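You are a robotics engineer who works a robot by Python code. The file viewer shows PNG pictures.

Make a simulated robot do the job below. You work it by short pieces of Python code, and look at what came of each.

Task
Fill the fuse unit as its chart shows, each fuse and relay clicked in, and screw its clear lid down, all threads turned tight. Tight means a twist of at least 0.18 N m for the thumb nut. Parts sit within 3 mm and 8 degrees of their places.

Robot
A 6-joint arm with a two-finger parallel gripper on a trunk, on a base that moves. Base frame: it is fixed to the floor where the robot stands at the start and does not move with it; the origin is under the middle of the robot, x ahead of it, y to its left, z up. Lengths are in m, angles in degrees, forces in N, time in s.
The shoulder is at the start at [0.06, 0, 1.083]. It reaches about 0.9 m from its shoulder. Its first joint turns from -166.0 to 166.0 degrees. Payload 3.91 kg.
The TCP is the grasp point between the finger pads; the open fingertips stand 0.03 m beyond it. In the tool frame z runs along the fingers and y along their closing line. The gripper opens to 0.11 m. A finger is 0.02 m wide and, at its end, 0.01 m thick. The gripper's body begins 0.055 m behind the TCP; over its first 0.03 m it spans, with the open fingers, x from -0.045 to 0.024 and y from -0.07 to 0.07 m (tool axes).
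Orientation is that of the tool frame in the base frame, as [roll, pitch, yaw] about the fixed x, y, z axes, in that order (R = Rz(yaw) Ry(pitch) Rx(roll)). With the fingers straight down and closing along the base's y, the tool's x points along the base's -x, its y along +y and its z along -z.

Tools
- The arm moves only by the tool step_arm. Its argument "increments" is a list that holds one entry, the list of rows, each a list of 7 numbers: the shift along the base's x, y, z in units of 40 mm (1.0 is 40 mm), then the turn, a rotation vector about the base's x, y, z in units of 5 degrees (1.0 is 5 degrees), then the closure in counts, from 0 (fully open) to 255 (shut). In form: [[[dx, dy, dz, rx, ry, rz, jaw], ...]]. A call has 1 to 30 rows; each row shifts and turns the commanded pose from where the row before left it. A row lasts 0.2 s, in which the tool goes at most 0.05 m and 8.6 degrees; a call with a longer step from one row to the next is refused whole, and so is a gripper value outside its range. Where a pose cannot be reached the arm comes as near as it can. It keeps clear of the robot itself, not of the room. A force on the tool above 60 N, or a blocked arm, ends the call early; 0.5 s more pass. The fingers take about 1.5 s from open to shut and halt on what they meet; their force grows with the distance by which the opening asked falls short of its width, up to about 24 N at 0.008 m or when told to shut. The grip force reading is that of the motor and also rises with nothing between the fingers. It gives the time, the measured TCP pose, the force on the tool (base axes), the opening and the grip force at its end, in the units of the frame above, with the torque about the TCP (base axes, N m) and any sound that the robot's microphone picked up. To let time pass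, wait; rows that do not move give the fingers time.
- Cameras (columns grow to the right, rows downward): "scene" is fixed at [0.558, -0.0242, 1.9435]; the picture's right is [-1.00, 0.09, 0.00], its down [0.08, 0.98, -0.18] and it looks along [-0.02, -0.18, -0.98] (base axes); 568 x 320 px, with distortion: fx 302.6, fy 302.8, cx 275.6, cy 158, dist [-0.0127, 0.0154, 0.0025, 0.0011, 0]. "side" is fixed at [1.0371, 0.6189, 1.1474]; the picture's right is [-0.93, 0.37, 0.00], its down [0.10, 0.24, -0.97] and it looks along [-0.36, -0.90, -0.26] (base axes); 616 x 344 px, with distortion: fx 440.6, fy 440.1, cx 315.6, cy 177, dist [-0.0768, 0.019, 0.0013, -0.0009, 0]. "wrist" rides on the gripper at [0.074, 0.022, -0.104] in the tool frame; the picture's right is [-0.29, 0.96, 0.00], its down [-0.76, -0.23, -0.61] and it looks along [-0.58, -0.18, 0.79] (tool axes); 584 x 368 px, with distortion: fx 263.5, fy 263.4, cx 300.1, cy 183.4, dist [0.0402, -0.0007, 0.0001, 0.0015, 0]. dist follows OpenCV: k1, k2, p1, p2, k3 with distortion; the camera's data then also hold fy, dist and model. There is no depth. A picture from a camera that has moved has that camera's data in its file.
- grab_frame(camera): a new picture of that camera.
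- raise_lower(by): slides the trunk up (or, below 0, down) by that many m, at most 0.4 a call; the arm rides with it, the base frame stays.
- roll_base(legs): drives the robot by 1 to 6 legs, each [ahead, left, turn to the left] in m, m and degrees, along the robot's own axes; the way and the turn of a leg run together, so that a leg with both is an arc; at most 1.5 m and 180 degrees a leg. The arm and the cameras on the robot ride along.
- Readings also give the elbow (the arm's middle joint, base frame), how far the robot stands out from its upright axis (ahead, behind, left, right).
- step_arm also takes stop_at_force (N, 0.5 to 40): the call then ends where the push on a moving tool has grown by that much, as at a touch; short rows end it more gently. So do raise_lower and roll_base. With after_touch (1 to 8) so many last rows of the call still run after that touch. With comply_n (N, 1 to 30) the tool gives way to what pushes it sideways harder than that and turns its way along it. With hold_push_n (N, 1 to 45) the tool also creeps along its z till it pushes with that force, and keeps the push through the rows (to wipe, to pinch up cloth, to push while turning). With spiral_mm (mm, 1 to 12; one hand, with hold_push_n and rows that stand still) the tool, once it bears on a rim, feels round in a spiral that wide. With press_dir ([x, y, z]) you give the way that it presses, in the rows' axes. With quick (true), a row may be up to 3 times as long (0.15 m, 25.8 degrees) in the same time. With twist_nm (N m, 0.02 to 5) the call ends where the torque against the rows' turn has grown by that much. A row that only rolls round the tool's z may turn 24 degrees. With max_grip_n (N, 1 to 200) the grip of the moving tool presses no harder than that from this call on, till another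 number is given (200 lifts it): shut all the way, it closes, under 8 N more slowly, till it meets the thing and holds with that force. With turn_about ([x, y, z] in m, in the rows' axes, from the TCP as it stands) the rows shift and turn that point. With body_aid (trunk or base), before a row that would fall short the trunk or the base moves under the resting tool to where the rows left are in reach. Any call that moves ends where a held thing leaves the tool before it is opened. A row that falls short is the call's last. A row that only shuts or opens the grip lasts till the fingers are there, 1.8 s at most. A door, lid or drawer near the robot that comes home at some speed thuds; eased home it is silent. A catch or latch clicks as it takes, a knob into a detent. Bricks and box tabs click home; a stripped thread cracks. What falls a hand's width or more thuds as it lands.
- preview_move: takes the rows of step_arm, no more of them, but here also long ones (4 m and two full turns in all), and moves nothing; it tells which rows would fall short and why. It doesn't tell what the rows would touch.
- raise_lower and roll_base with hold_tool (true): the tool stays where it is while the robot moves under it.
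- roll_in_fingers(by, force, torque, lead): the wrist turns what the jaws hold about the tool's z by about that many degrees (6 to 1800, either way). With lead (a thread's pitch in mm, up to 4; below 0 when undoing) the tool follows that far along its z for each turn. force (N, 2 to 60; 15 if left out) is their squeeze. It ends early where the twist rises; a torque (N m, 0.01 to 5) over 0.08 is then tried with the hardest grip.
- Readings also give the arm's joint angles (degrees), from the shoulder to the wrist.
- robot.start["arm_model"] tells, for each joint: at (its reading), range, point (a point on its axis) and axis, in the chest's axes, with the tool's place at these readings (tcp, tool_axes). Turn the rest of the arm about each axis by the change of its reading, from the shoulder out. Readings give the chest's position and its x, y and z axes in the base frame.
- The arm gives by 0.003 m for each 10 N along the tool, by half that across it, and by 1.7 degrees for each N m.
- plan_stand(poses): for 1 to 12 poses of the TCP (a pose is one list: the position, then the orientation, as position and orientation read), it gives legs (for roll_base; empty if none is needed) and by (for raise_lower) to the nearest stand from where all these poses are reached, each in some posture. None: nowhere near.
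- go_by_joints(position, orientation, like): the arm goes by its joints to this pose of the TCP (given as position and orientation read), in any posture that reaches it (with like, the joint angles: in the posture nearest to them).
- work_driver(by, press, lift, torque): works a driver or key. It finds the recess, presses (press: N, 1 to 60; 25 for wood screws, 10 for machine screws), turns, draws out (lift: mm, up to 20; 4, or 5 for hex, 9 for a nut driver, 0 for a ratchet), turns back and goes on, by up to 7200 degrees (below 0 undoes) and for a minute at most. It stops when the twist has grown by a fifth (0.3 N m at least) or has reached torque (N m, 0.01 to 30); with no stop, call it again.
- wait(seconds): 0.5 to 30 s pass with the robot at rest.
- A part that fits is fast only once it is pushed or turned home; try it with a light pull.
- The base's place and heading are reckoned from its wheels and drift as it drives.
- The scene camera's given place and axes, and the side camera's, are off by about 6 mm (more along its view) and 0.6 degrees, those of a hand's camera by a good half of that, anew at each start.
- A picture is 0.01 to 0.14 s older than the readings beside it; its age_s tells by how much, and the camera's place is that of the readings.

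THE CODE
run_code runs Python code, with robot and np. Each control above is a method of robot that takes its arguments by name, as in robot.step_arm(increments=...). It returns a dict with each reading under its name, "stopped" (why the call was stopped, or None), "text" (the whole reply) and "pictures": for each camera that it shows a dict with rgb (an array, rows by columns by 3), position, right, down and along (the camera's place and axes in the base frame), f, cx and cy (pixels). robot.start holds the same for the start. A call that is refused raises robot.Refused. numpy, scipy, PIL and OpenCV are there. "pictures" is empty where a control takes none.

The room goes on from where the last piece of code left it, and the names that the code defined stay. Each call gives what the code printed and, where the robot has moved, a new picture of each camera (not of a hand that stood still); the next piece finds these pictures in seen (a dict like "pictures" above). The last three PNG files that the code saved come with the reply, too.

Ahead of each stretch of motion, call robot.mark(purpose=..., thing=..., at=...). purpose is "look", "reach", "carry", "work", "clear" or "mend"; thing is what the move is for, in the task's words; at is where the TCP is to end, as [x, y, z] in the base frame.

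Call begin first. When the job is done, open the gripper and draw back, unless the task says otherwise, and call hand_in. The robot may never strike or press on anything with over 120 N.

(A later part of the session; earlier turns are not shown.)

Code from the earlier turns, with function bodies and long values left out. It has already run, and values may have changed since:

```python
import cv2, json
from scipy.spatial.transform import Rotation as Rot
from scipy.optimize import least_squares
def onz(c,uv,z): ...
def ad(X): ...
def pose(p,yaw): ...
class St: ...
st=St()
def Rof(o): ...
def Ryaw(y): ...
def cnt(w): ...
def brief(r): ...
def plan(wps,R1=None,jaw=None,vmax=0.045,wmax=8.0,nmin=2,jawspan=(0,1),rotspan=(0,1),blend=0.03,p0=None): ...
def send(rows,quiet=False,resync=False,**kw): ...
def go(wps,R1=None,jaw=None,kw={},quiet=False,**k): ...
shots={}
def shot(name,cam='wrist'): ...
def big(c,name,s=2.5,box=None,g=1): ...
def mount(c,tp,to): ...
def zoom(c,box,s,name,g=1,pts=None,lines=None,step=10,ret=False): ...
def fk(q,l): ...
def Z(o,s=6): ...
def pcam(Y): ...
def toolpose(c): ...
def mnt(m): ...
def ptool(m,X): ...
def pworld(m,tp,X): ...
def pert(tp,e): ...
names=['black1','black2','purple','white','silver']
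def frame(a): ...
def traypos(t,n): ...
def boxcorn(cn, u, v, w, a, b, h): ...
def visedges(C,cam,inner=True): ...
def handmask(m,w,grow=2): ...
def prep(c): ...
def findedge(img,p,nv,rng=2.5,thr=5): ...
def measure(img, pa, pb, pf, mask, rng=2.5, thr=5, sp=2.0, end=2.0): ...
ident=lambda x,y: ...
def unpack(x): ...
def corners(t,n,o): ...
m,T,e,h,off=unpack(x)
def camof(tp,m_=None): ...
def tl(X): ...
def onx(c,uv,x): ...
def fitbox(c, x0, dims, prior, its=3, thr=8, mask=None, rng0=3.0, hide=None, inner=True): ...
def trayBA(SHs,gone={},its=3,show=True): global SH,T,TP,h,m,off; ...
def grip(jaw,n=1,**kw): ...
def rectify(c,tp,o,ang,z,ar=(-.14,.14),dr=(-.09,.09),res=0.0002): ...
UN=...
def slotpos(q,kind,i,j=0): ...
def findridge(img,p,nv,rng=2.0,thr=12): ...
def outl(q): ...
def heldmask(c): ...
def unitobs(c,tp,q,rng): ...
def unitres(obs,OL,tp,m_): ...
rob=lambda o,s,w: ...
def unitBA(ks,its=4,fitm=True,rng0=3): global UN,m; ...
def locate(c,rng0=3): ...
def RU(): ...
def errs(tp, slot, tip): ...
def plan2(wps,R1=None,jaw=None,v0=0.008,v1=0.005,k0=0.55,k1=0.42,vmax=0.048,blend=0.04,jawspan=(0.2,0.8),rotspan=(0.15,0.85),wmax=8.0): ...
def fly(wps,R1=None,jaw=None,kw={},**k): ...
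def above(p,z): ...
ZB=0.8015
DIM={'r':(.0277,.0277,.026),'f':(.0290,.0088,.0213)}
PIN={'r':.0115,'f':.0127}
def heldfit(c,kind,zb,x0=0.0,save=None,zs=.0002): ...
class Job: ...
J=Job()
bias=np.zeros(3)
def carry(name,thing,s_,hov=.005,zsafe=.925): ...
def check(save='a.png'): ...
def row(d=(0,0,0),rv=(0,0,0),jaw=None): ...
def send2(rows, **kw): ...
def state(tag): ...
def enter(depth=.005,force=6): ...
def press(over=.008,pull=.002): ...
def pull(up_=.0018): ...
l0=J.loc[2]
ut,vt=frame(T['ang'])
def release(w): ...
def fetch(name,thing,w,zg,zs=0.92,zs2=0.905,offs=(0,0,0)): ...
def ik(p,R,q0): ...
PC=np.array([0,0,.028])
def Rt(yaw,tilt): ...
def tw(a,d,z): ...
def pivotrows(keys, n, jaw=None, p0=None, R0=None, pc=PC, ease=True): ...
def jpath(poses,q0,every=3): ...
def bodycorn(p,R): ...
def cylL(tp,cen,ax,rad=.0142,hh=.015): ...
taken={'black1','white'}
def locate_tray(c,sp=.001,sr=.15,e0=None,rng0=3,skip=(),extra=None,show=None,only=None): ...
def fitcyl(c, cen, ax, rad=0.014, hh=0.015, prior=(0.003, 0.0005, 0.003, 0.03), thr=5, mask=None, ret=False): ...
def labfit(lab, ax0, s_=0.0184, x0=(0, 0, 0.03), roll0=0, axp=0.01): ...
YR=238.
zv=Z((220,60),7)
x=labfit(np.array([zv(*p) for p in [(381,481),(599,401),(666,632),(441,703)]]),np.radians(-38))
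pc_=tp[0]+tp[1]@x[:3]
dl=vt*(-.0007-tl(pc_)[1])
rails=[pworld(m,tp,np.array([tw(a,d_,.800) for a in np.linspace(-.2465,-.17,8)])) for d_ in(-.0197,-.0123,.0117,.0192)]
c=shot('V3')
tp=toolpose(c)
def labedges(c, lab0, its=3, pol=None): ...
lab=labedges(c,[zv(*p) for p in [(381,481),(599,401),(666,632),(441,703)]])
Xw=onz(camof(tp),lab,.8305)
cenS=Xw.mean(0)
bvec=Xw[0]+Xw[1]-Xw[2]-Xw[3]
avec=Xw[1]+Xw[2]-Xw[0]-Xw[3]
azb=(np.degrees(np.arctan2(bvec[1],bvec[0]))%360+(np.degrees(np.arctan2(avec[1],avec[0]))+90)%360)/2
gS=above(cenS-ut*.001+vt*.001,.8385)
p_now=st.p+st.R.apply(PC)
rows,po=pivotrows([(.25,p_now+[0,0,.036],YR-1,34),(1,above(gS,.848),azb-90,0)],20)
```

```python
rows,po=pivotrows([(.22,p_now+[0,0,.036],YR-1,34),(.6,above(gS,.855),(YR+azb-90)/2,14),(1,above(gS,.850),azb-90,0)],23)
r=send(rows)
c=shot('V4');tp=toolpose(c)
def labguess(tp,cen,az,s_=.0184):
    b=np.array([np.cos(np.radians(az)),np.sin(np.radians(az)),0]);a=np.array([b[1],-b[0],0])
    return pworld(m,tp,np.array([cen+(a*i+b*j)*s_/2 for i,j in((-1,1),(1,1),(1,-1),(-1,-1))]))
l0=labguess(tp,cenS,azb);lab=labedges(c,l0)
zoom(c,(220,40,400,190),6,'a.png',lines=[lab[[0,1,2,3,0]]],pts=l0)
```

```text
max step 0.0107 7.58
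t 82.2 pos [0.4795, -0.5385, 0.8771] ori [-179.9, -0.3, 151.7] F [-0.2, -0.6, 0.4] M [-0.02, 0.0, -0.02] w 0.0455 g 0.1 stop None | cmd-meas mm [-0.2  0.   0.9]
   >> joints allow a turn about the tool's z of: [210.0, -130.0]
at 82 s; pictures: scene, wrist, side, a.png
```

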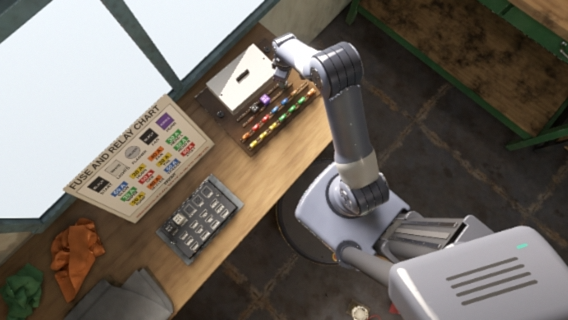

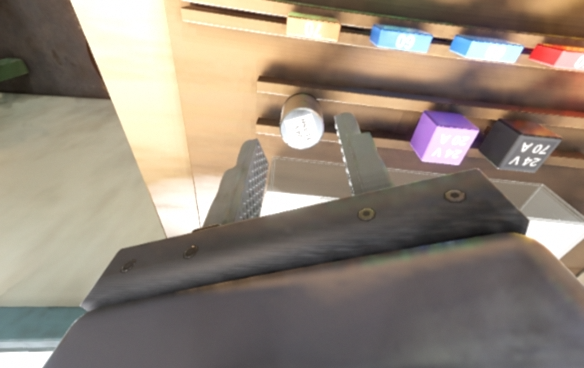

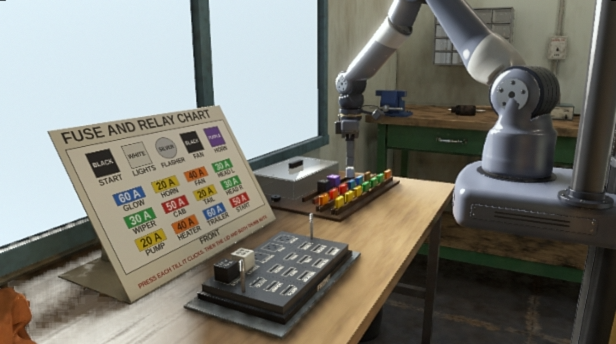

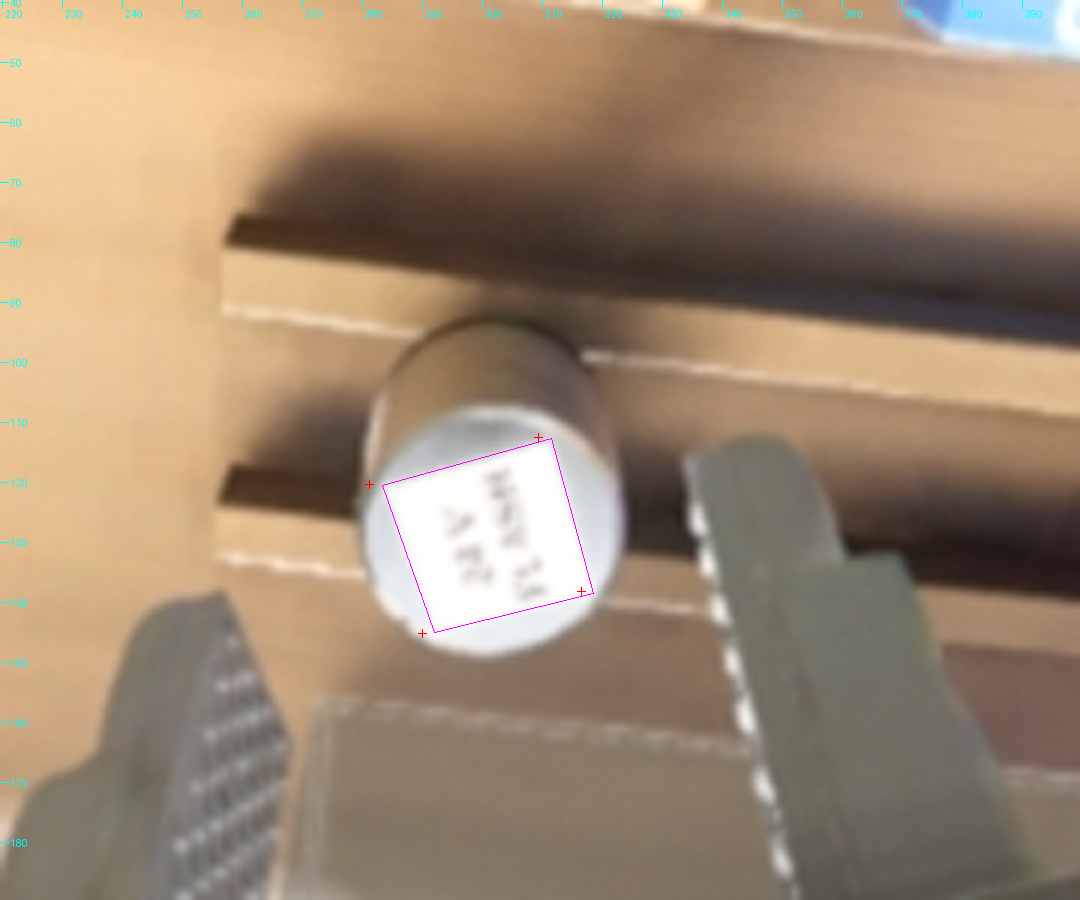

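```python
def labtool(c,zt,x0=0,y0=0,yaw0=0,save=None):
    # label of the upright flasher in the tool frame, top at zt
    ctl=camof((np.zeros(3),np.eye(3)))
    def cor(x):
        R=Rot.from_euler('z',x[2]);return np.array([R.apply([-i*.0092,-j*.0092,0])+[x[0],x[1],zt] for i,j in((1,1),(-1,1),(-1,-1),(1,-1))])
    lab=labedges(c,ptool(m,cor([x0,y0,yaw0])),4)
    s=least_squares(lambda x:(ptool(m,cor(x))-lab).ravel(),[x0,y0,yaw0],x_scale=.001,loss='soft_l1',f_scale=.3)
    print('  label xy mm',np.round(s.x[:2]*1e3,2),'yaw',round(np.degrees(s.x[2]),2),'res',np.round(s.fun,1))
    if save: zoom(c,(240,70,380,210),6,save,lines=[lab[[0,1,2,3,0]]],pts=ptool(m,cor(s.x)))
    return s.x
zt=tp[0][2]-.8305
x=labtool(c,zt,0,.0012)
dl=tp[1]@[x[0],x[1],zt];dl[2]=0;dz=.8385-tp[0][2]
rv=np.array([0,0,-np.degrees(x[2])])
rows=[row(dl+[0,0,dz*.1],rv)]+[row((0,0,dz*k)) for k in(.2,.25,.22,.15,.08)]
r=send2(rows)
c=shot('g_silver');tp=toolpose(c);zt=tp[0][2]-.8305;x=labtool(c,zt,save='a.png')
r=grip(255);c=shot('c_silver');x=labtool(c,zt,x[0],0,x[2],save='b.png');print(zt)
```

```text
label xy mm [-0.28  1.53] yaw -0.03 res [-0.1 -0.6 -0.1  0.1 -0.1 -0.1  0.9  2.3]
t 83.7 pos [0.4796, -0.5348, 0.8393] ori [-179.8, -0.3, 151.7] F [-0.2, 0.3, 1.3] M [0.02, 0.02, 0.02] w 0.0455 g 0.1 stop None | cmd-meas mm [ 0.4 -2.4 -0.1]
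   >> joints allow a turn about the tool's z of: [210.0, -130.0]
  label xy mm [-1.02 -0.39] yaw 1.27 res [ 0.2  0.7 -0.2 -0.6 -0.  -0.3  0.   1.8]
t 84.5 pos [0.4801, -0.5352, 0.8396] ori [-179.8, -0.4, 151.3] F [0.3, -0.8, 0.8] M [-0.01, 0.0, -0.04] w 0.0276 g 23.5 stop None | cmd-meas mm [-0.1 -2.  -0.4]
   >> mean force: [0.43, -0.29, 0.1]
   >> joints allow a turn about the tool's z of: [210.0, -130.0]
  label xy mm [-0.84  0.08] yaw 0.68 res [ 0.2 -0.2 -0.4  0.1  0.6  0.4 -0.3 -0.4]
0.008722300469825361
at 85 s; pictures: scene, wrist, side, a.png, b.png
```

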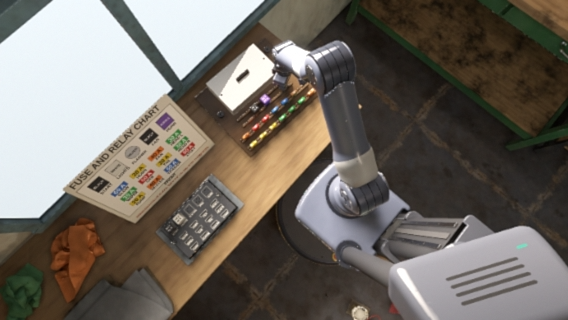

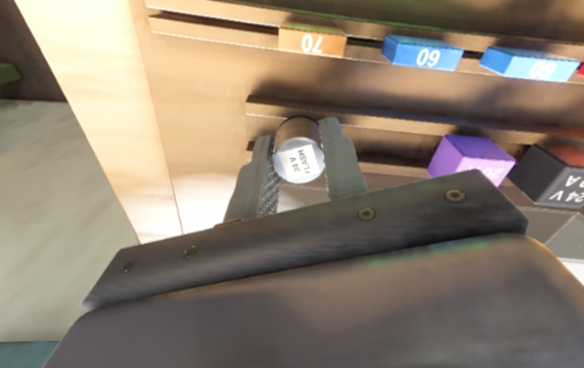

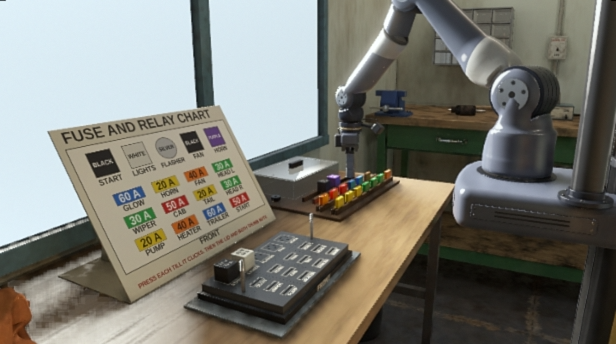

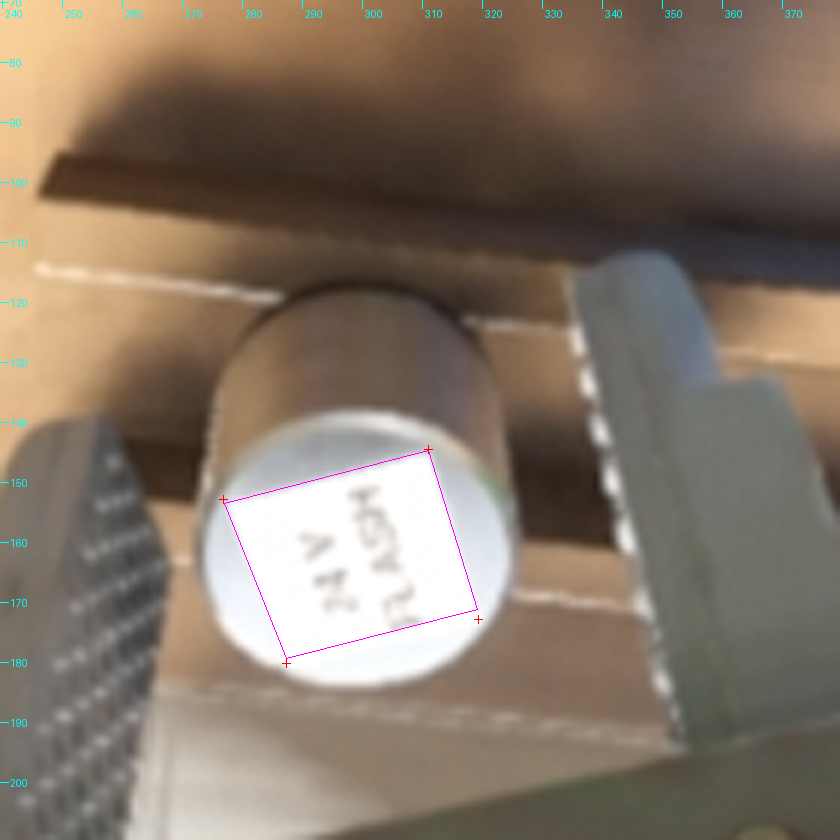

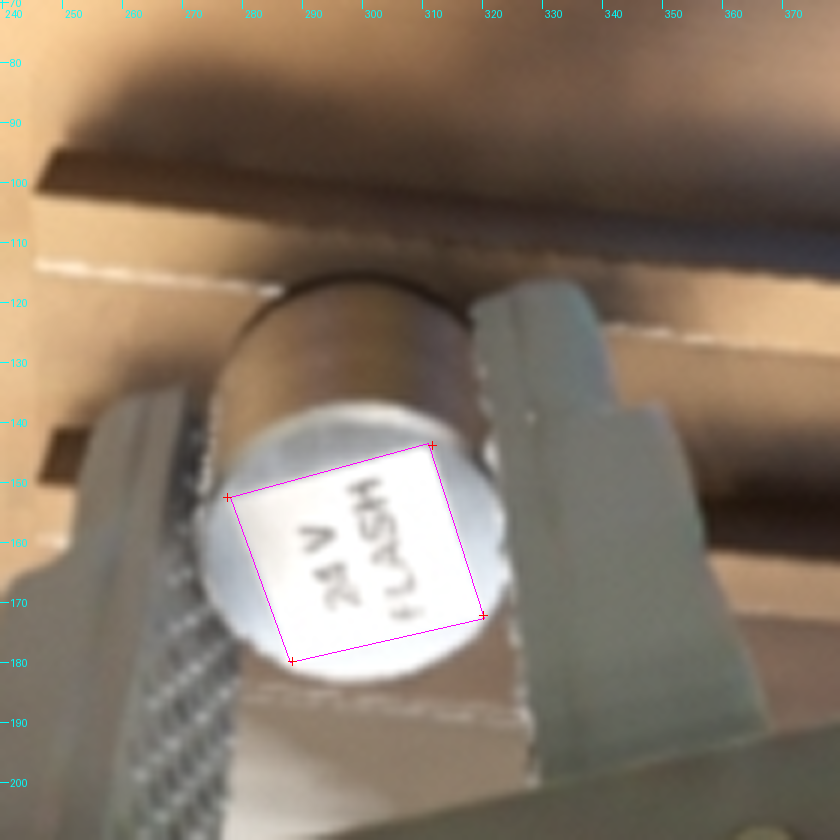

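```python
J.name,J.thing,J.s,J.kind='silver','silver flasher relay',('r',2,0),'r';J.slot=slotpos(UN,*J.s)
J.zb=.038;J.tip=np.array([x[0]+.0003,0,J.zb+PIN['r']]);taken.add('silver')
goal=J.slot-RU().apply(J.tip)+[0,0,.005]
robot.mark(purpose='carry',thing=J.thing,at=goal.tolist())
r=fly([above(st.p,.93),above(goal,.93),goal],RU(),blend=0.03,k1=.25,rotspan=(.12,.8))
check()
c=shots['h_silver'];x=labtool(c,.008,x[0],0,x[2],save='a.png')
xc,L,ob=fitcyl(c,[x[0],0,.023],0,rad=.0145,prior=(.002,.0005,.0002,.01));print(xc*1e3)
zoom(c,(240,70,380,210),6,'b.png',lines=L,pts=ob)
```

```text
t 89.9 pos [0.8796, -0.0798, 0.8656] ori [-179.9, -0.3, -137.8] F [-0.3, -0.9, -0.1] M [-0.03, -0.01, 0.01] w 0.0276 g 24.1 stop None | cmd-meas mm [-0.4 -0.1  0.3]
   >> joints allow a turn about the tool's z of: [210.0, -130.0]
  locate n 472 res 0.05 e [ 0.33  0.35  0.61 -1.13  0.85  0.64]
  tip off slot mm [ 1.28 -0.18  5.19] turn [ 0.38 -0.16 -0.09]
  label xy mm [-0.25  0.07] yaw 0.12 res [-0.3  0.3 -0.  -0.   0.1 -0.2  0.2  0. ]
[-2.0139 -0.5034 22.9096  5.6601]
at 90 s; pictures: scene, wrist, side, a.png, b.png
```

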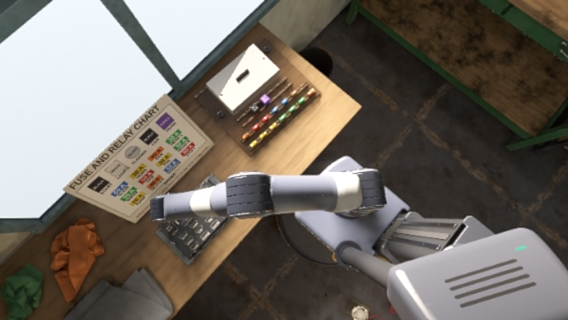

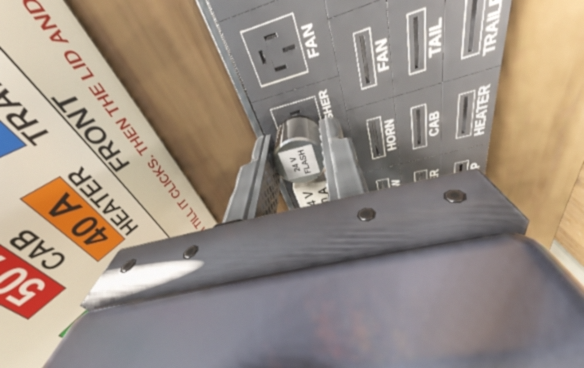

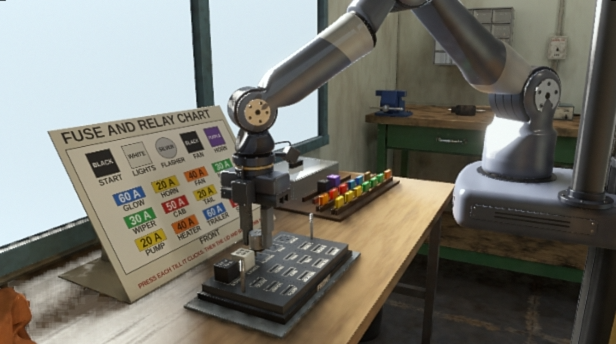

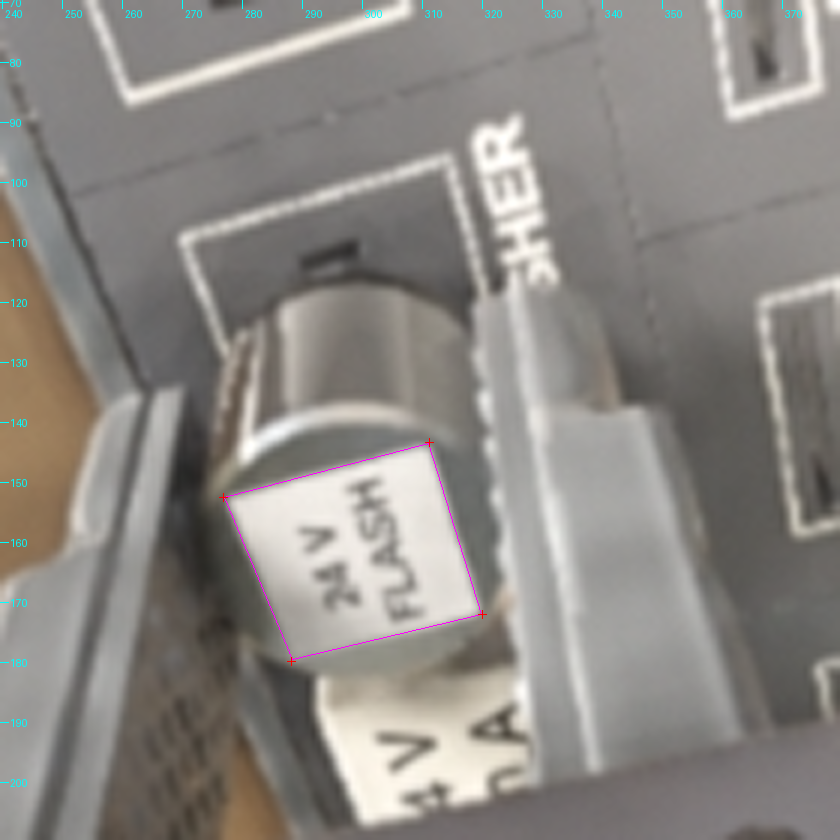

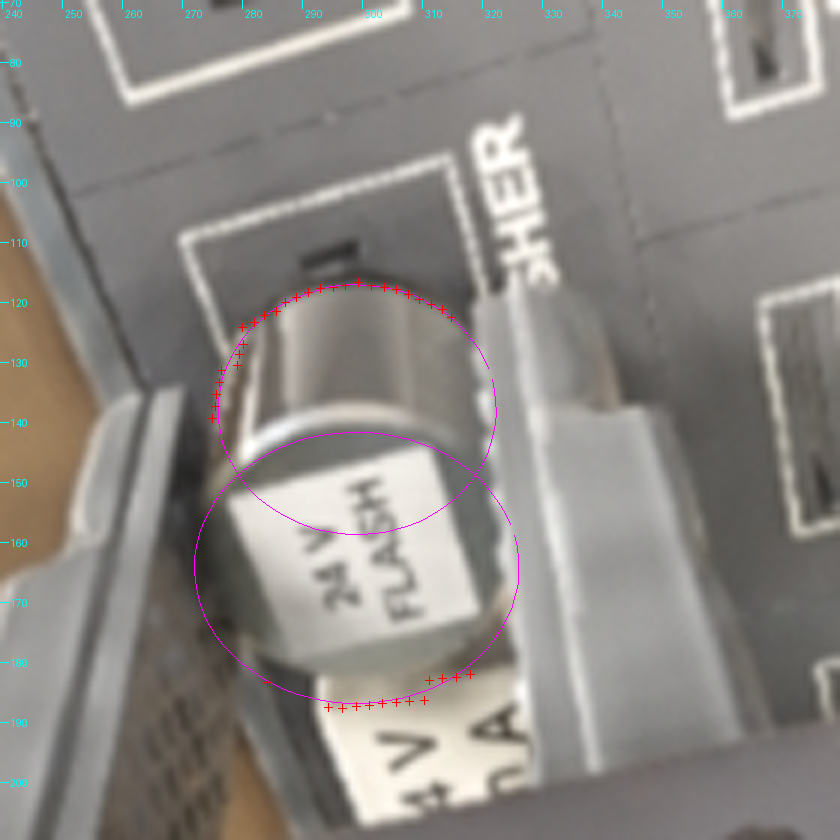

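```python
J.tip=np.array([-.0004,0,J.zb+PIN['r']]);J.d,J.loc,J.rv=errs(J.tp,J.slot,J.tip)
def pull(up_=.0032):
    tot=J.tp[0][2]+up_-st.p[2];l0=J.loc[2]
    r=send2([row((0,0,tot/2))]*2+[row()]*2);state('u_')
    ok=abs(J.loc[2]-l0)<.0007;print('  holds',ok,'rise mm',round((J.loc[2]-l0)*1e3,2),'Fz',r['wrist_force'][2]);return ok
if enter():
    if press(): pull()
```

```text
t 91.4 pos [0.8789, -0.0808, 0.8558] ori [-179.8, 0.3, -137.9] F [-0.1, 0.0, -0.3] M [0.04, -0.01, 0.01] w 0.0276 g 24.0 stop None | cmd-meas mm [-0.6 -0.4 -0.1]
   >> joints allow a turn about the tool's z of: [210.0, -130.0]
  locate n 447 res 0.05 e [ 0.1   0.5  -0.31  0.73  0.63  1.36]
  tip off slot mm [-0.47  0.35 -4.86] turn [-0.05  0.31 -0.07]
t 92.8 pos [0.8786, -0.0792, 0.8509] ori [-179.9, 0.2, -137.9] F [-3.1, 1.4, 15.6] M [-0.01, 0.24, 0.0] w 0.0276 g 23.9 stop None | cmd-meas mm [-0.3 -2.  -9.5]
   >> joints allow a turn about the tool's z of: [210.0, -130.0]
   >> heard: snap
  locate n 461 res 0.05 e [ 0.74 -0.45 -0.69 -0.04  0.13  1.81]
  tip off slot mm [ -0.07   0.14 -10.89] turn [-0.02  0.17 -0.09]
  heard True body over the top mm 0.61
t 93.7 pos [0.8785, -0.0792, 0.8509] ori [-179.9, 0.2, -137.9] F [3.8, 2.5, -8.9] M [0.03, -0.03, -0.02] w 0.0276 g 24.2 stop None | cmd-meas mm [-0.2 -2.   2.3]
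   >> mean force: [4.66, 2.0, -8.78]
   >> joints allow a turn about the tool's z of: [210.0, -130.0]
  locate n 461 res 0.04 e [ 0.81 -0.41 -0.65  0.37 -0.02  1.86]
  tip off slot mm [ -0.05   0.11 -10.89] turn [-0.05  0.18 -0.09]
  holds True rise mm -0.0 Fz -8.9
at 94 s; pictures: scene, wrist, side
```

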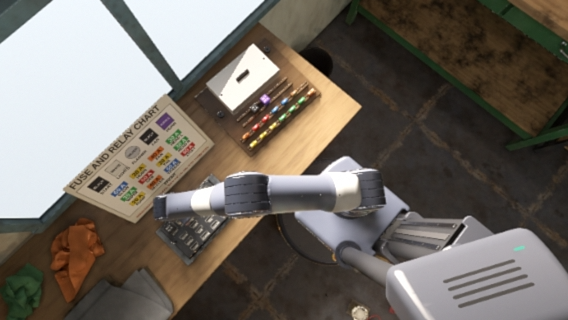

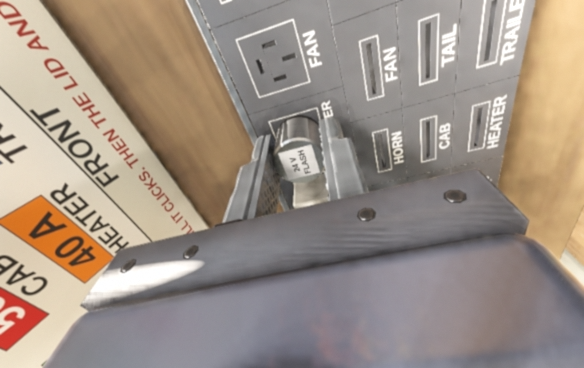

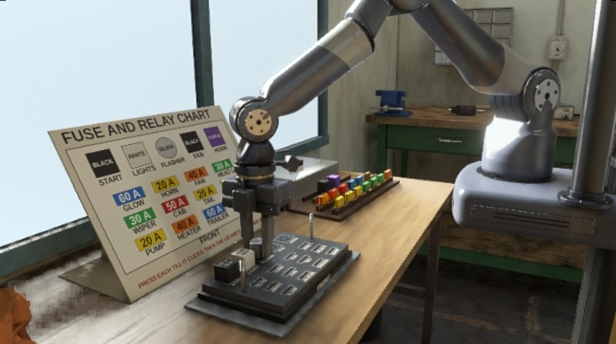

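```python
def RT(): return Ryaw(180+np.degrees(T['ang']))
def fetch(name,thing,w,zg,zs=0.915,hov=.033):
    g=above(traypos(T,name),zg)
    robot.mark(purpose='reach',thing=thing,at=g.tolist())
    fly([above(st.p,zs),above(g,zs),g+[0,0,hov]],RT(),cnt(w),blend=(0.025,0.035),k1=.35,v1=.006)
    c=shot('a_'+name);tp=locate_tray(c)
    kind='r' if name in names else 'f';d=DIM[kind]
    xp=(above(traypos(T,name),ZB+d[2])-tp[0])@tp[1]
    x,sdv,L,ob=fitbox(c,[*xp,0,0,0],d,np.array([.003,.002,.0003,.002,.002,.03]),thr=5,inner=(kind=='f'))
    print('  part vs tray model mm',np.round((x[:3]-xp)*1e3,2),'yaw',round(np.degrees(x[5]),1),'n',len(ob))
    zoom(c,(200,30,440,200),4,'c.png',lines=L)
    J.found=len(ob)>30 and np.linalg.norm(x[:2]-xp[:2])<.003
    J.g=g;J.tpa=tp;J.pw=tp[0]+tp[1]@x[:3]
    return J.found
def grasp(name):
    tp=J.tpa;dl=above(J.pw,J.g[2])-tp[0]
    rv=(RT()*Rot.from_matrix(tp[1]).inv()).as_rotvec(degrees=True)*.5
    rows=[row(dl*[1,1,.15],rv)]+[row(dl*[0,0,k]) for k in(.3,.3,.18,.07)]+[row(),row(jaw=255)]
    r=send2(rows);taken.add(name)
    c=shot('g_'+name);c['held']='r' if name in names else 'f';tp=locate_tray(c)
    return r['width']
def carry(name,thing,s_,hov=.005,zsafe=.925):
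    J.name,J.thing,J.s,J.kind=name,thing,s_,s_[0];J.slot=slotpos(UN,*s_)
    c=shots['g_'+name];J.zb=c['pose'][0][2]-ZB
    J.x,J.tip=heldfit(c,J.kind,J.zb)
    goal=J.slot-RU().apply(J.tip)+[0,0,hov]
    robot.mark(purpose='carry',thing=thing,at=goal.tolist())
    fly([above(st.p,zsafe),above(goal+bias,zsafe),goal+bias],RU(),blend=(0.035,0.03),k1=.3)
    check()
def seat():
    if np.abs(J.loc[:2]).max()>.004 or not .001<J.loc[2]<.009: print('HOVER OFF');return False
    if not enter(): print('NOT ENTERED');return False
    if not press(): print('NO CLICK');return False
    return pull(.0024)
release(.044)
if fetch('black2','black relay',.044,.8377):
    w=grasp('black2')
    if .025<w<.029:
        carry('black2','black relay',('r',3,0));print('seated',seat())
```

```text
t 94.7 pos [0.8773, -0.0797, 0.8498] ori [-179.9, 0.2, -137.8] F [-0.4, -0.3, -0.1] M [0.01, 0.02, -0.03] w 0.0434 g 0.1 stop None | cmd-meas mm [ 1.  -1.5  3.4]
   >> mean force: [0.3, 0.14, -0.39]
   >> joints allow a turn about the tool's z of: [210.0, -130.0]
t 99.1 pos [0.6071, -0.4397, 0.8707] ori [-179.9, -0.2, -142.0] F [0.1, 0.1, 0.0] M [-0.02, 0.02, -0.04] w 0.0434 g 0.1 stop None | cmd-meas mm [-1.1 -1.9  0. ]
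   >> joints allow a turn about the tool's z of: [260.0, -80.0]
  tray locate n 465 res 0.18 e [-0.02 -0.09  0.08 -0.41  1.59  1.04]
  part vs tray model mm [0.38 0.34 0.02] yaw -0.3 n 71
t 101.1 pos [0.6051, -0.4411, 0.8389] ori [-180.0, -0.2, -142.0] F [0.4, 0.8, 1.3] M [-0.01, 0.02, 0.02] w 0.0269 g 23.9 stop None | cmd-meas mm [-1.  -2.3 -0.9]
   >> mean force: [0.08, 0.26, 0.41]
   >> joints allow a turn about the tool's z of: [260.0, -80.0]
  tray locate n 497 res 0.19 e [ 0.23 -0.38 -0.14 -1.21  1.82  1.69]
  held [-0.54 -0.24 11.44 -0.07 -2.61  2.31] tip [-0.63 -0.24 48.94] n 37
t 105.5 pos [0.8454, -0.1088, 0.8653] ori [-179.8, -0.3, -137.4] F [-0.5, -0.3, -0.5] M [0.05, -0.01, -0.03] w 0.0269 g 24.6 stop None | cmd-meas mm [ 0.2 -1.3  0. ]
   >> joints allow a turn about the tool's z of: [210.0, -120.0]
  locate n 478 res 0.06 e [ 0.94 -0.24 -0.02  0.64 -0.4   0.5 ]
  held [-0.75  0.67 11.43 -0.26 -2.21  0.64] tip [-0.82  0.68 48.93] n 40
  tip off slot mm [ 1.18 -1.12  5.07] turn [ 0.4  -0.12 -0.48]
t 107.2 pos [0.8453, -0.1108, 0.8575] ori [179.7, -0.1, -137.9] F [-1.4, 1.6, 3.1] M [0.11, 0.11, 0.01] w 0.0269 g 24.4 stop None | cmd-meas mm [ 0.1 -1.2 -2.3]
   >> joints allow a turn about the tool's z of: [210.0, -120.0]
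  locate n 458 res 0.05 e [ 0.82 -0.22 -0.6  -0.32  0.6  -0.06]
  tip off slot mm [ 0.2  -0.55 -3.22] turn [-0.18 -0.33  0.04]
t 108.6 pos [0.8455, -0.1091, 0.8499] ori [179.8, -0.1, -137.9] F [-5.4, 2.1, 17.5] M [0.02, 0.22, 0.01] w 0.0269 g 24.4 stop None | cmd-meas mm [-0.1 -2.9 -9.1]
   >> joints allow a turn about the tool's z of: [210.0, -120.0]
   >> heard: snap
  locate n 460 res 0.05 e [ 1.38 -0.42 -0.03  0.61  0.11  0.32]
  tip off slot mm [  0.22  -0.56 -10.8 ] turn [-0.1  -0.16  0.07]
  heard True body over the top mm 0.7
t 109.5 pos [0.8457, -0.1092, 0.85] ori [179.6, -0.3, -137.9] F [-1.2, 2.5, -6.3] M [0.0, 0.07, -0.01] w 0.0269 g 23.9 stop None | cmd-meas mm [-0.3 -2.8  1.9]
   >> mean force: [-2.57, 2.41, -6.32]
   >> joints allow a turn about the tool's z of: [210.0, -120.0]
  locate n 460 res 0.04 e [ 0.86 -0.38  0.14  1.09 -0.64  0.19]
  tip off slot mm [  0.21  -0.59 -10.78] turn [-0.18 -0.39  0.06]
  holds True rise mm 0.02 Fz -6.3
seated True
at 110 s; pictures: scene, wrist, side, c.png, a.png
```

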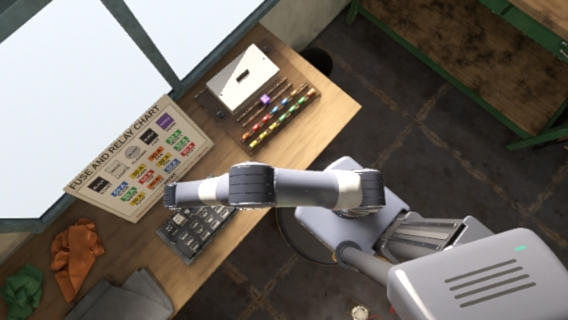

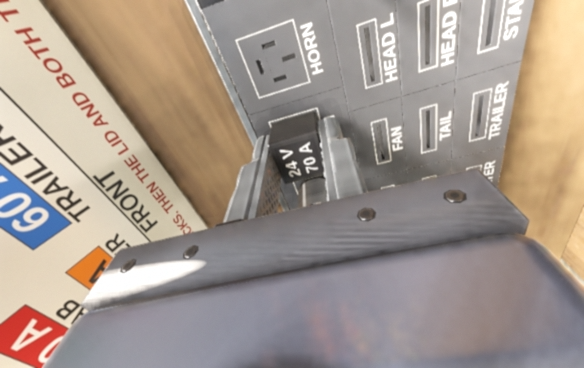

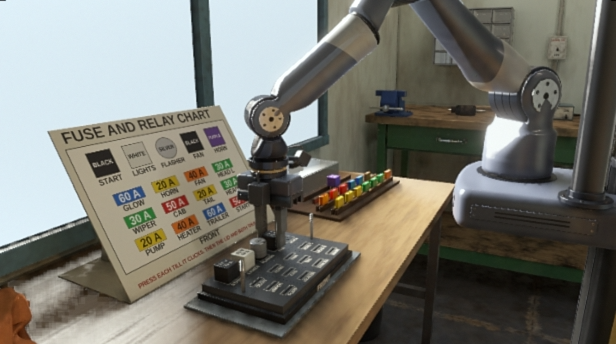

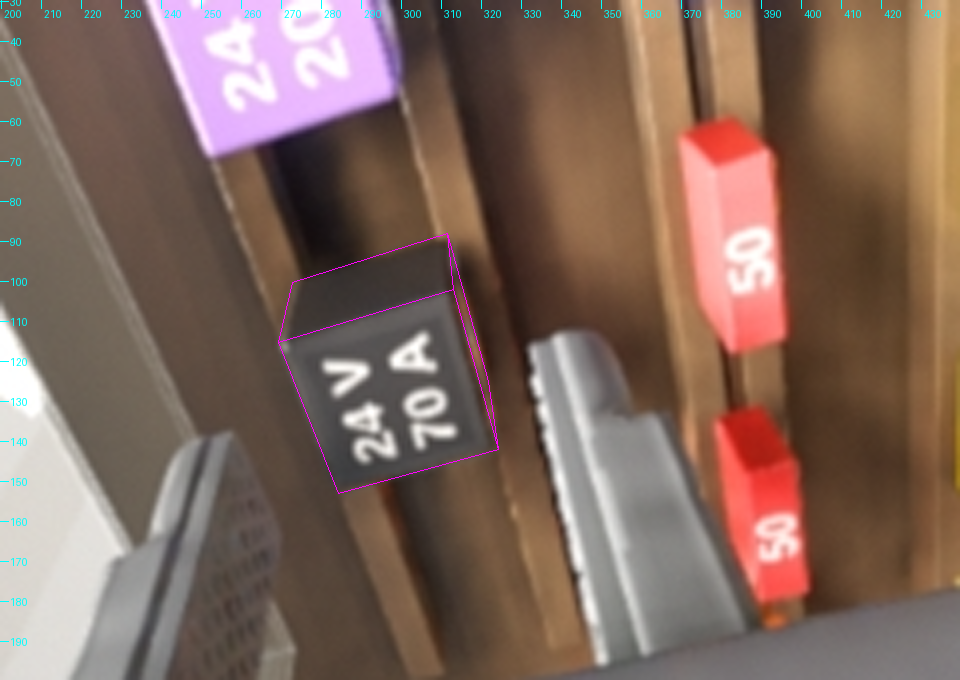

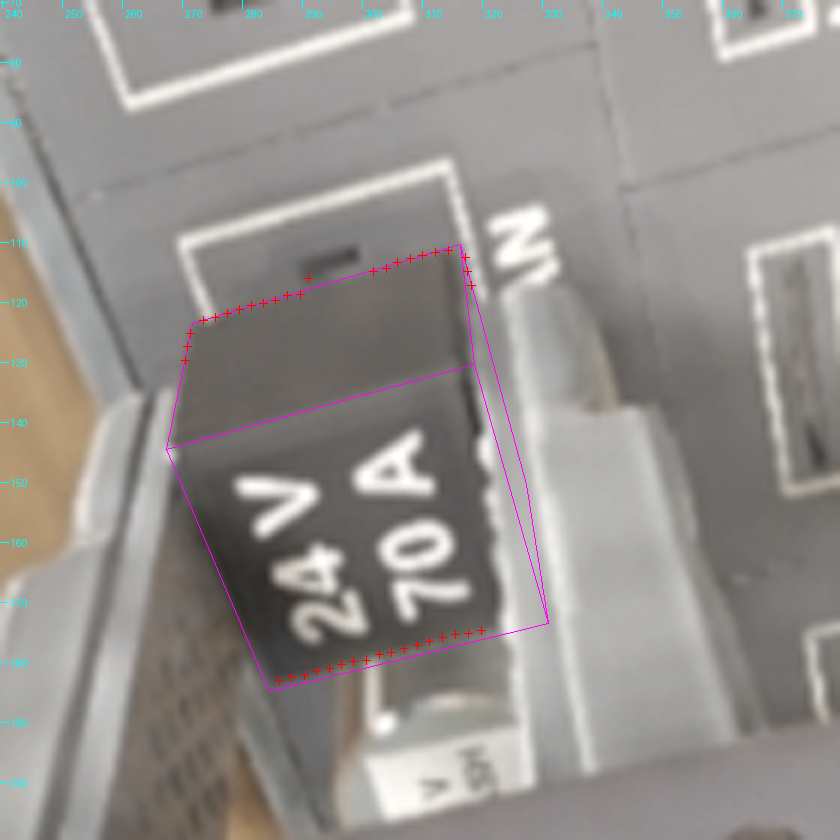

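```python
def heldfit(c,kind,zb,x0=0.0,save=None,zs=.0002):
    d=DIM[kind]
    x,sdv,L,ob=fitbox(c,[x0,.00012,zb-d[2],0,0,0],d,np.array([.003,.00005,zs,.001,.006,.003]),thr=4,inner=(kind=='f'),rng0=3.5)
    R=Rot.from_rotvec(x[3:]).as_matrix();tip=x[:3]+R@[0,0,d[2]+PIN[kind]*0.5];tip[2]=x[2]+d[2]+PIN[kind];tip[1]=.00012
    print('  held',np.round(x*1e3,2),'tip',np.round(tip*1e3,2),'n',len(ob))
    if save: zoom(c,(240,70,380,210),6,save,g=.8,lines=L,pts=ob)
    return x,tip
def pull(up_=.0024):
    tot=J.tp[0][2]+up_-st.p[2];l0=J.loc[2]
    r=send2([row((0,0,tot/2))]*2+[row()]*2);state('u_')
    ok=abs(J.loc[2]-l0)<.0007;print('  holds',ok,'rise mm',round((J.loc[2]-l0)*1e3,2),'Fz',r['wrist_force'][2]);return ok
release(.044)
if fetch('purple','purple relay',.044,.8377):
    w=grasp('purple')
    if .025<w<.029:
        carry('purple','purple relay',('r',4,0));print('seated',seat())
```

```text
t 110.5 pos [0.8457, -0.1089, 0.8503] ori [179.6, -0.4, -137.9] F [0.4, -0.2, 0.2] M [-0.01, 0.02, -0.01] w 0.0442 g 0.0 stop None | cmd-meas mm [-0.3 -3.1  1.6]
   >> mean force: [-0.33, -0.1, -0.03]
   >> joints allow a turn about the tool's z of: [210.0, -120.0]
t 114.9 pos [0.5626, -0.4748, 0.8708] ori [-179.7, 0.0, -142.1] F [-0.4, 0.2, 0.3] M [-0.01, 0.02, 0.01] w 0.0442 g 0.1 stop None | cmd-meas mm [-0.3 -0.7 -0.1]
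   >> joints allow a turn about the tool's z of: [260.0, -70.0]
  tray locate n 407 res 0.17 e [ 0.74 -0.34  0.98 -1.93  1.37  1.15]
  part vs tray model mm [ 0.45  0.29 -0.07] yaw 0.2 n 81
t 117.1 pos [0.562, -0.4758, 0.837] ori [-179.8, 0.0, -142.1] F [-0.4, -0.1, 0.1] M [0.0, -0.02, 0.02] w 0.0269 g 23.5 stop None | cmd-meas mm [-0.8 -0.6 -0.3]
   >> mean force: [0.02, -0.06, -0.02]
   >> joints allow a turn about the tool's z of: [260.0, -70.0]
  tray locate n 378 res 0.22 e [ 0.34 -0.62 -0.08 -1.06  0.91  1.39]
  held [-0.04  0.12  9.44  0.01 -1.72  0.31] tip [-0.1   0.12 46.94] n 44
t 121.5 pos [0.8128, -0.139, 0.862] ori [-179.9, -0.3, -137.4] F [-0.2, 0.0, -0.7] M [0.0, -0.03, 0.03] w 0.0269 g 24.4 stop None | cmd-meas mm [ 0.1 -1.2  1.3]
   >> joints allow a turn about the tool's z of: [220.0, -120.0]
  locate n 235 res 0.07 e [ 1.09 -0.08  0.21 -0.17  0.04  0.6 ]
  held [-0.05  0.12  9.42 -0.03 -0.68  0.34] tip [-0.08  0.12 46.92] n 43
  tip off slot mm [ 0.95 -0.21  5.08] turn [ 0.28 -0.18 -0.47]
t 123.2 pos [0.8116, -0.1399, 0.855] ori [-179.6, 0.0, -137.9] F [-0.2, 0.4, -1.1] M [0.0, 0.04, -0.02] w 0.0269 g 24.1 stop stopped in row 6: the force on the tool changed by as much as was asked; the commanded pose now lies on the row's line, as far along as the tool got | cmd-meas mm [ 0.6 -1.3 -1.8]
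   >> joints allow a turn about the tool's z of: [220.0, -120.0]
   >> stopped in row 6: the force on the tool changed by as much as was asked; the commanded pose now lies on the row's line, as far along as the tool got
  locate n 197 res 0.06 e [ 1.28 -0.4   0.32  0.26 -0.55  0.62]
  tip off slot mm [ 0.22 -0.01 -2.25] turn [0.31 0.22 0.  ]
NOT ENTERED
seated False
at 123 s; pictures: scene, wrist, side, c.png, a.png
```

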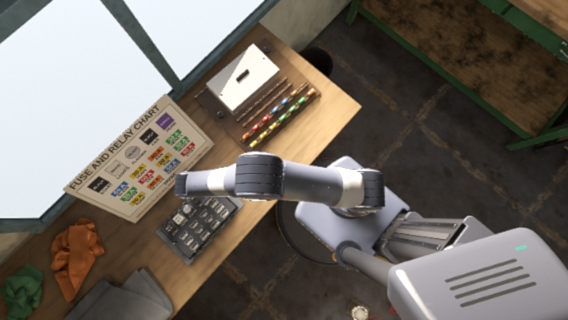

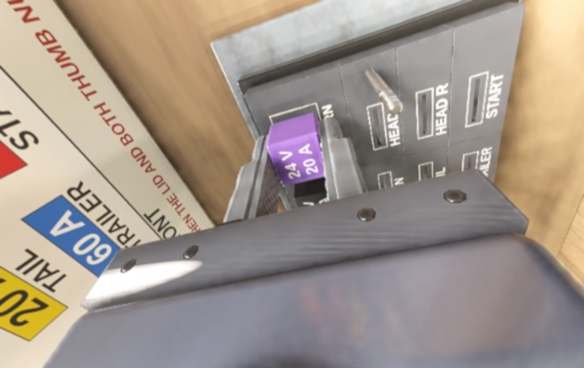

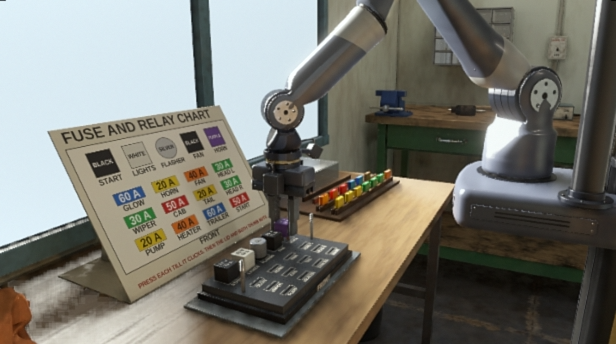

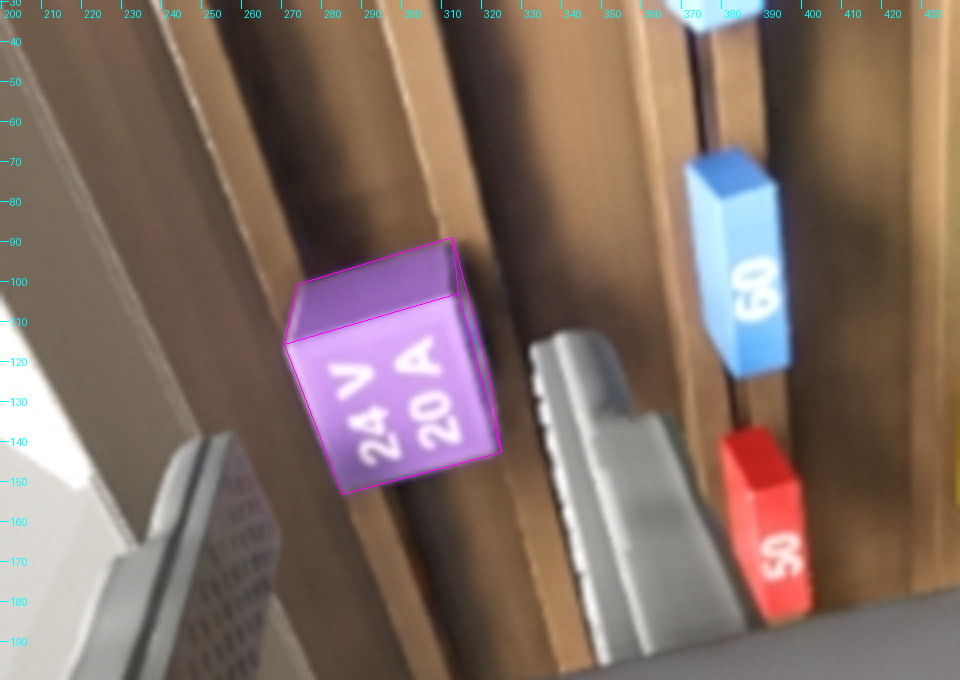

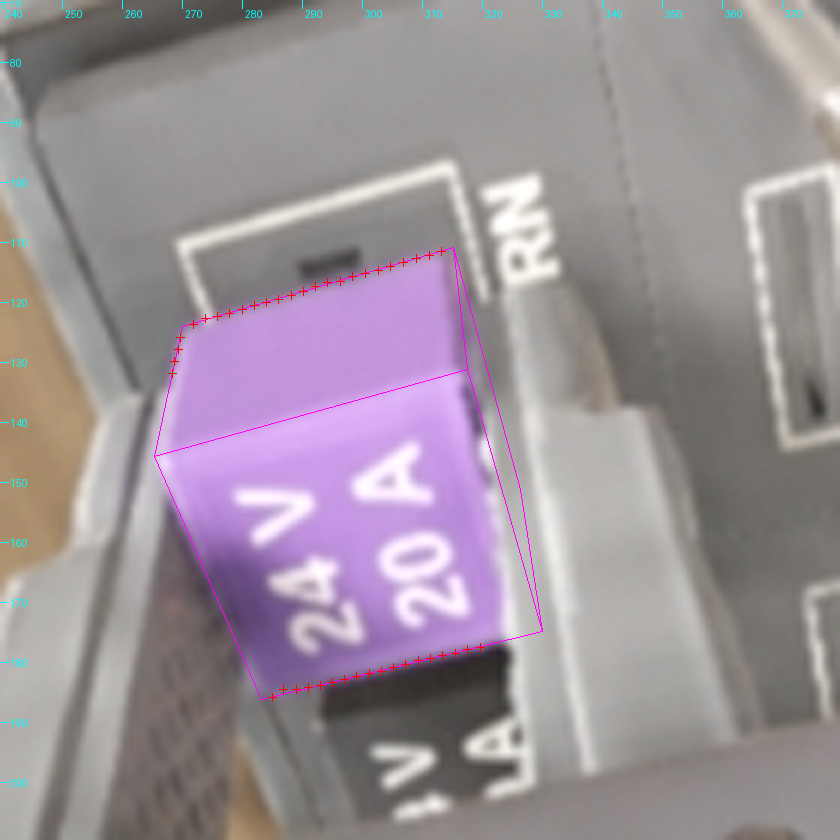

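```python
if press(): pull()
zoom(shots['u_purple'],(240,70,380,210),6,'a.png',g=.8)
```

```text
t 124.8 pos [0.8124, -0.1396, 0.8479] ori [-179.6, 0.0, -137.9] F [-3.6, -1.0, 13.7] M [0.02, 0.12, 0.02] w 0.0269 g 23.9 stop None | cmd-meas mm [-0.2 -1.6 -9.1]
   >> joints allow a turn about the tool's z of: [220.0, -120.0]
   >> heard: snap
  locate n 189 res 0.06 e [ 0.54 -0.93 -0.28 -0.28  0.05  0.08]
  tip off slot mm [  0.08   0.04 -10.94] turn [0.42 0.24 0.07]
  heard True body over the top mm 0.56
t 125.7 pos [0.8124, -0.1397, 0.8479] ori [-179.6, 0.0, -137.9] F [0.3, 0.3, -11.9] M [0.02, -0.02, -0.02] w 0.0269 g 24.3 stop None | cmd-meas mm [-0.2 -1.5  1.9]
   >> mean force: [1.19, -0.4, -11.19]
   >> joints allow a turn about the tool's z of: [220.0, -120.0]
  locate n 189 res 0.06 e [ 0.48 -0.87 -0.21 -0.41  0.1  -0.09]
  tip off slot mm [  0.03   0.03 -10.83] turn [0.42 0.21 0.08]
  holds True rise mm 0.11 Fz -11.9
at 126 s; pictures: scene, wrist, side, a.png
```

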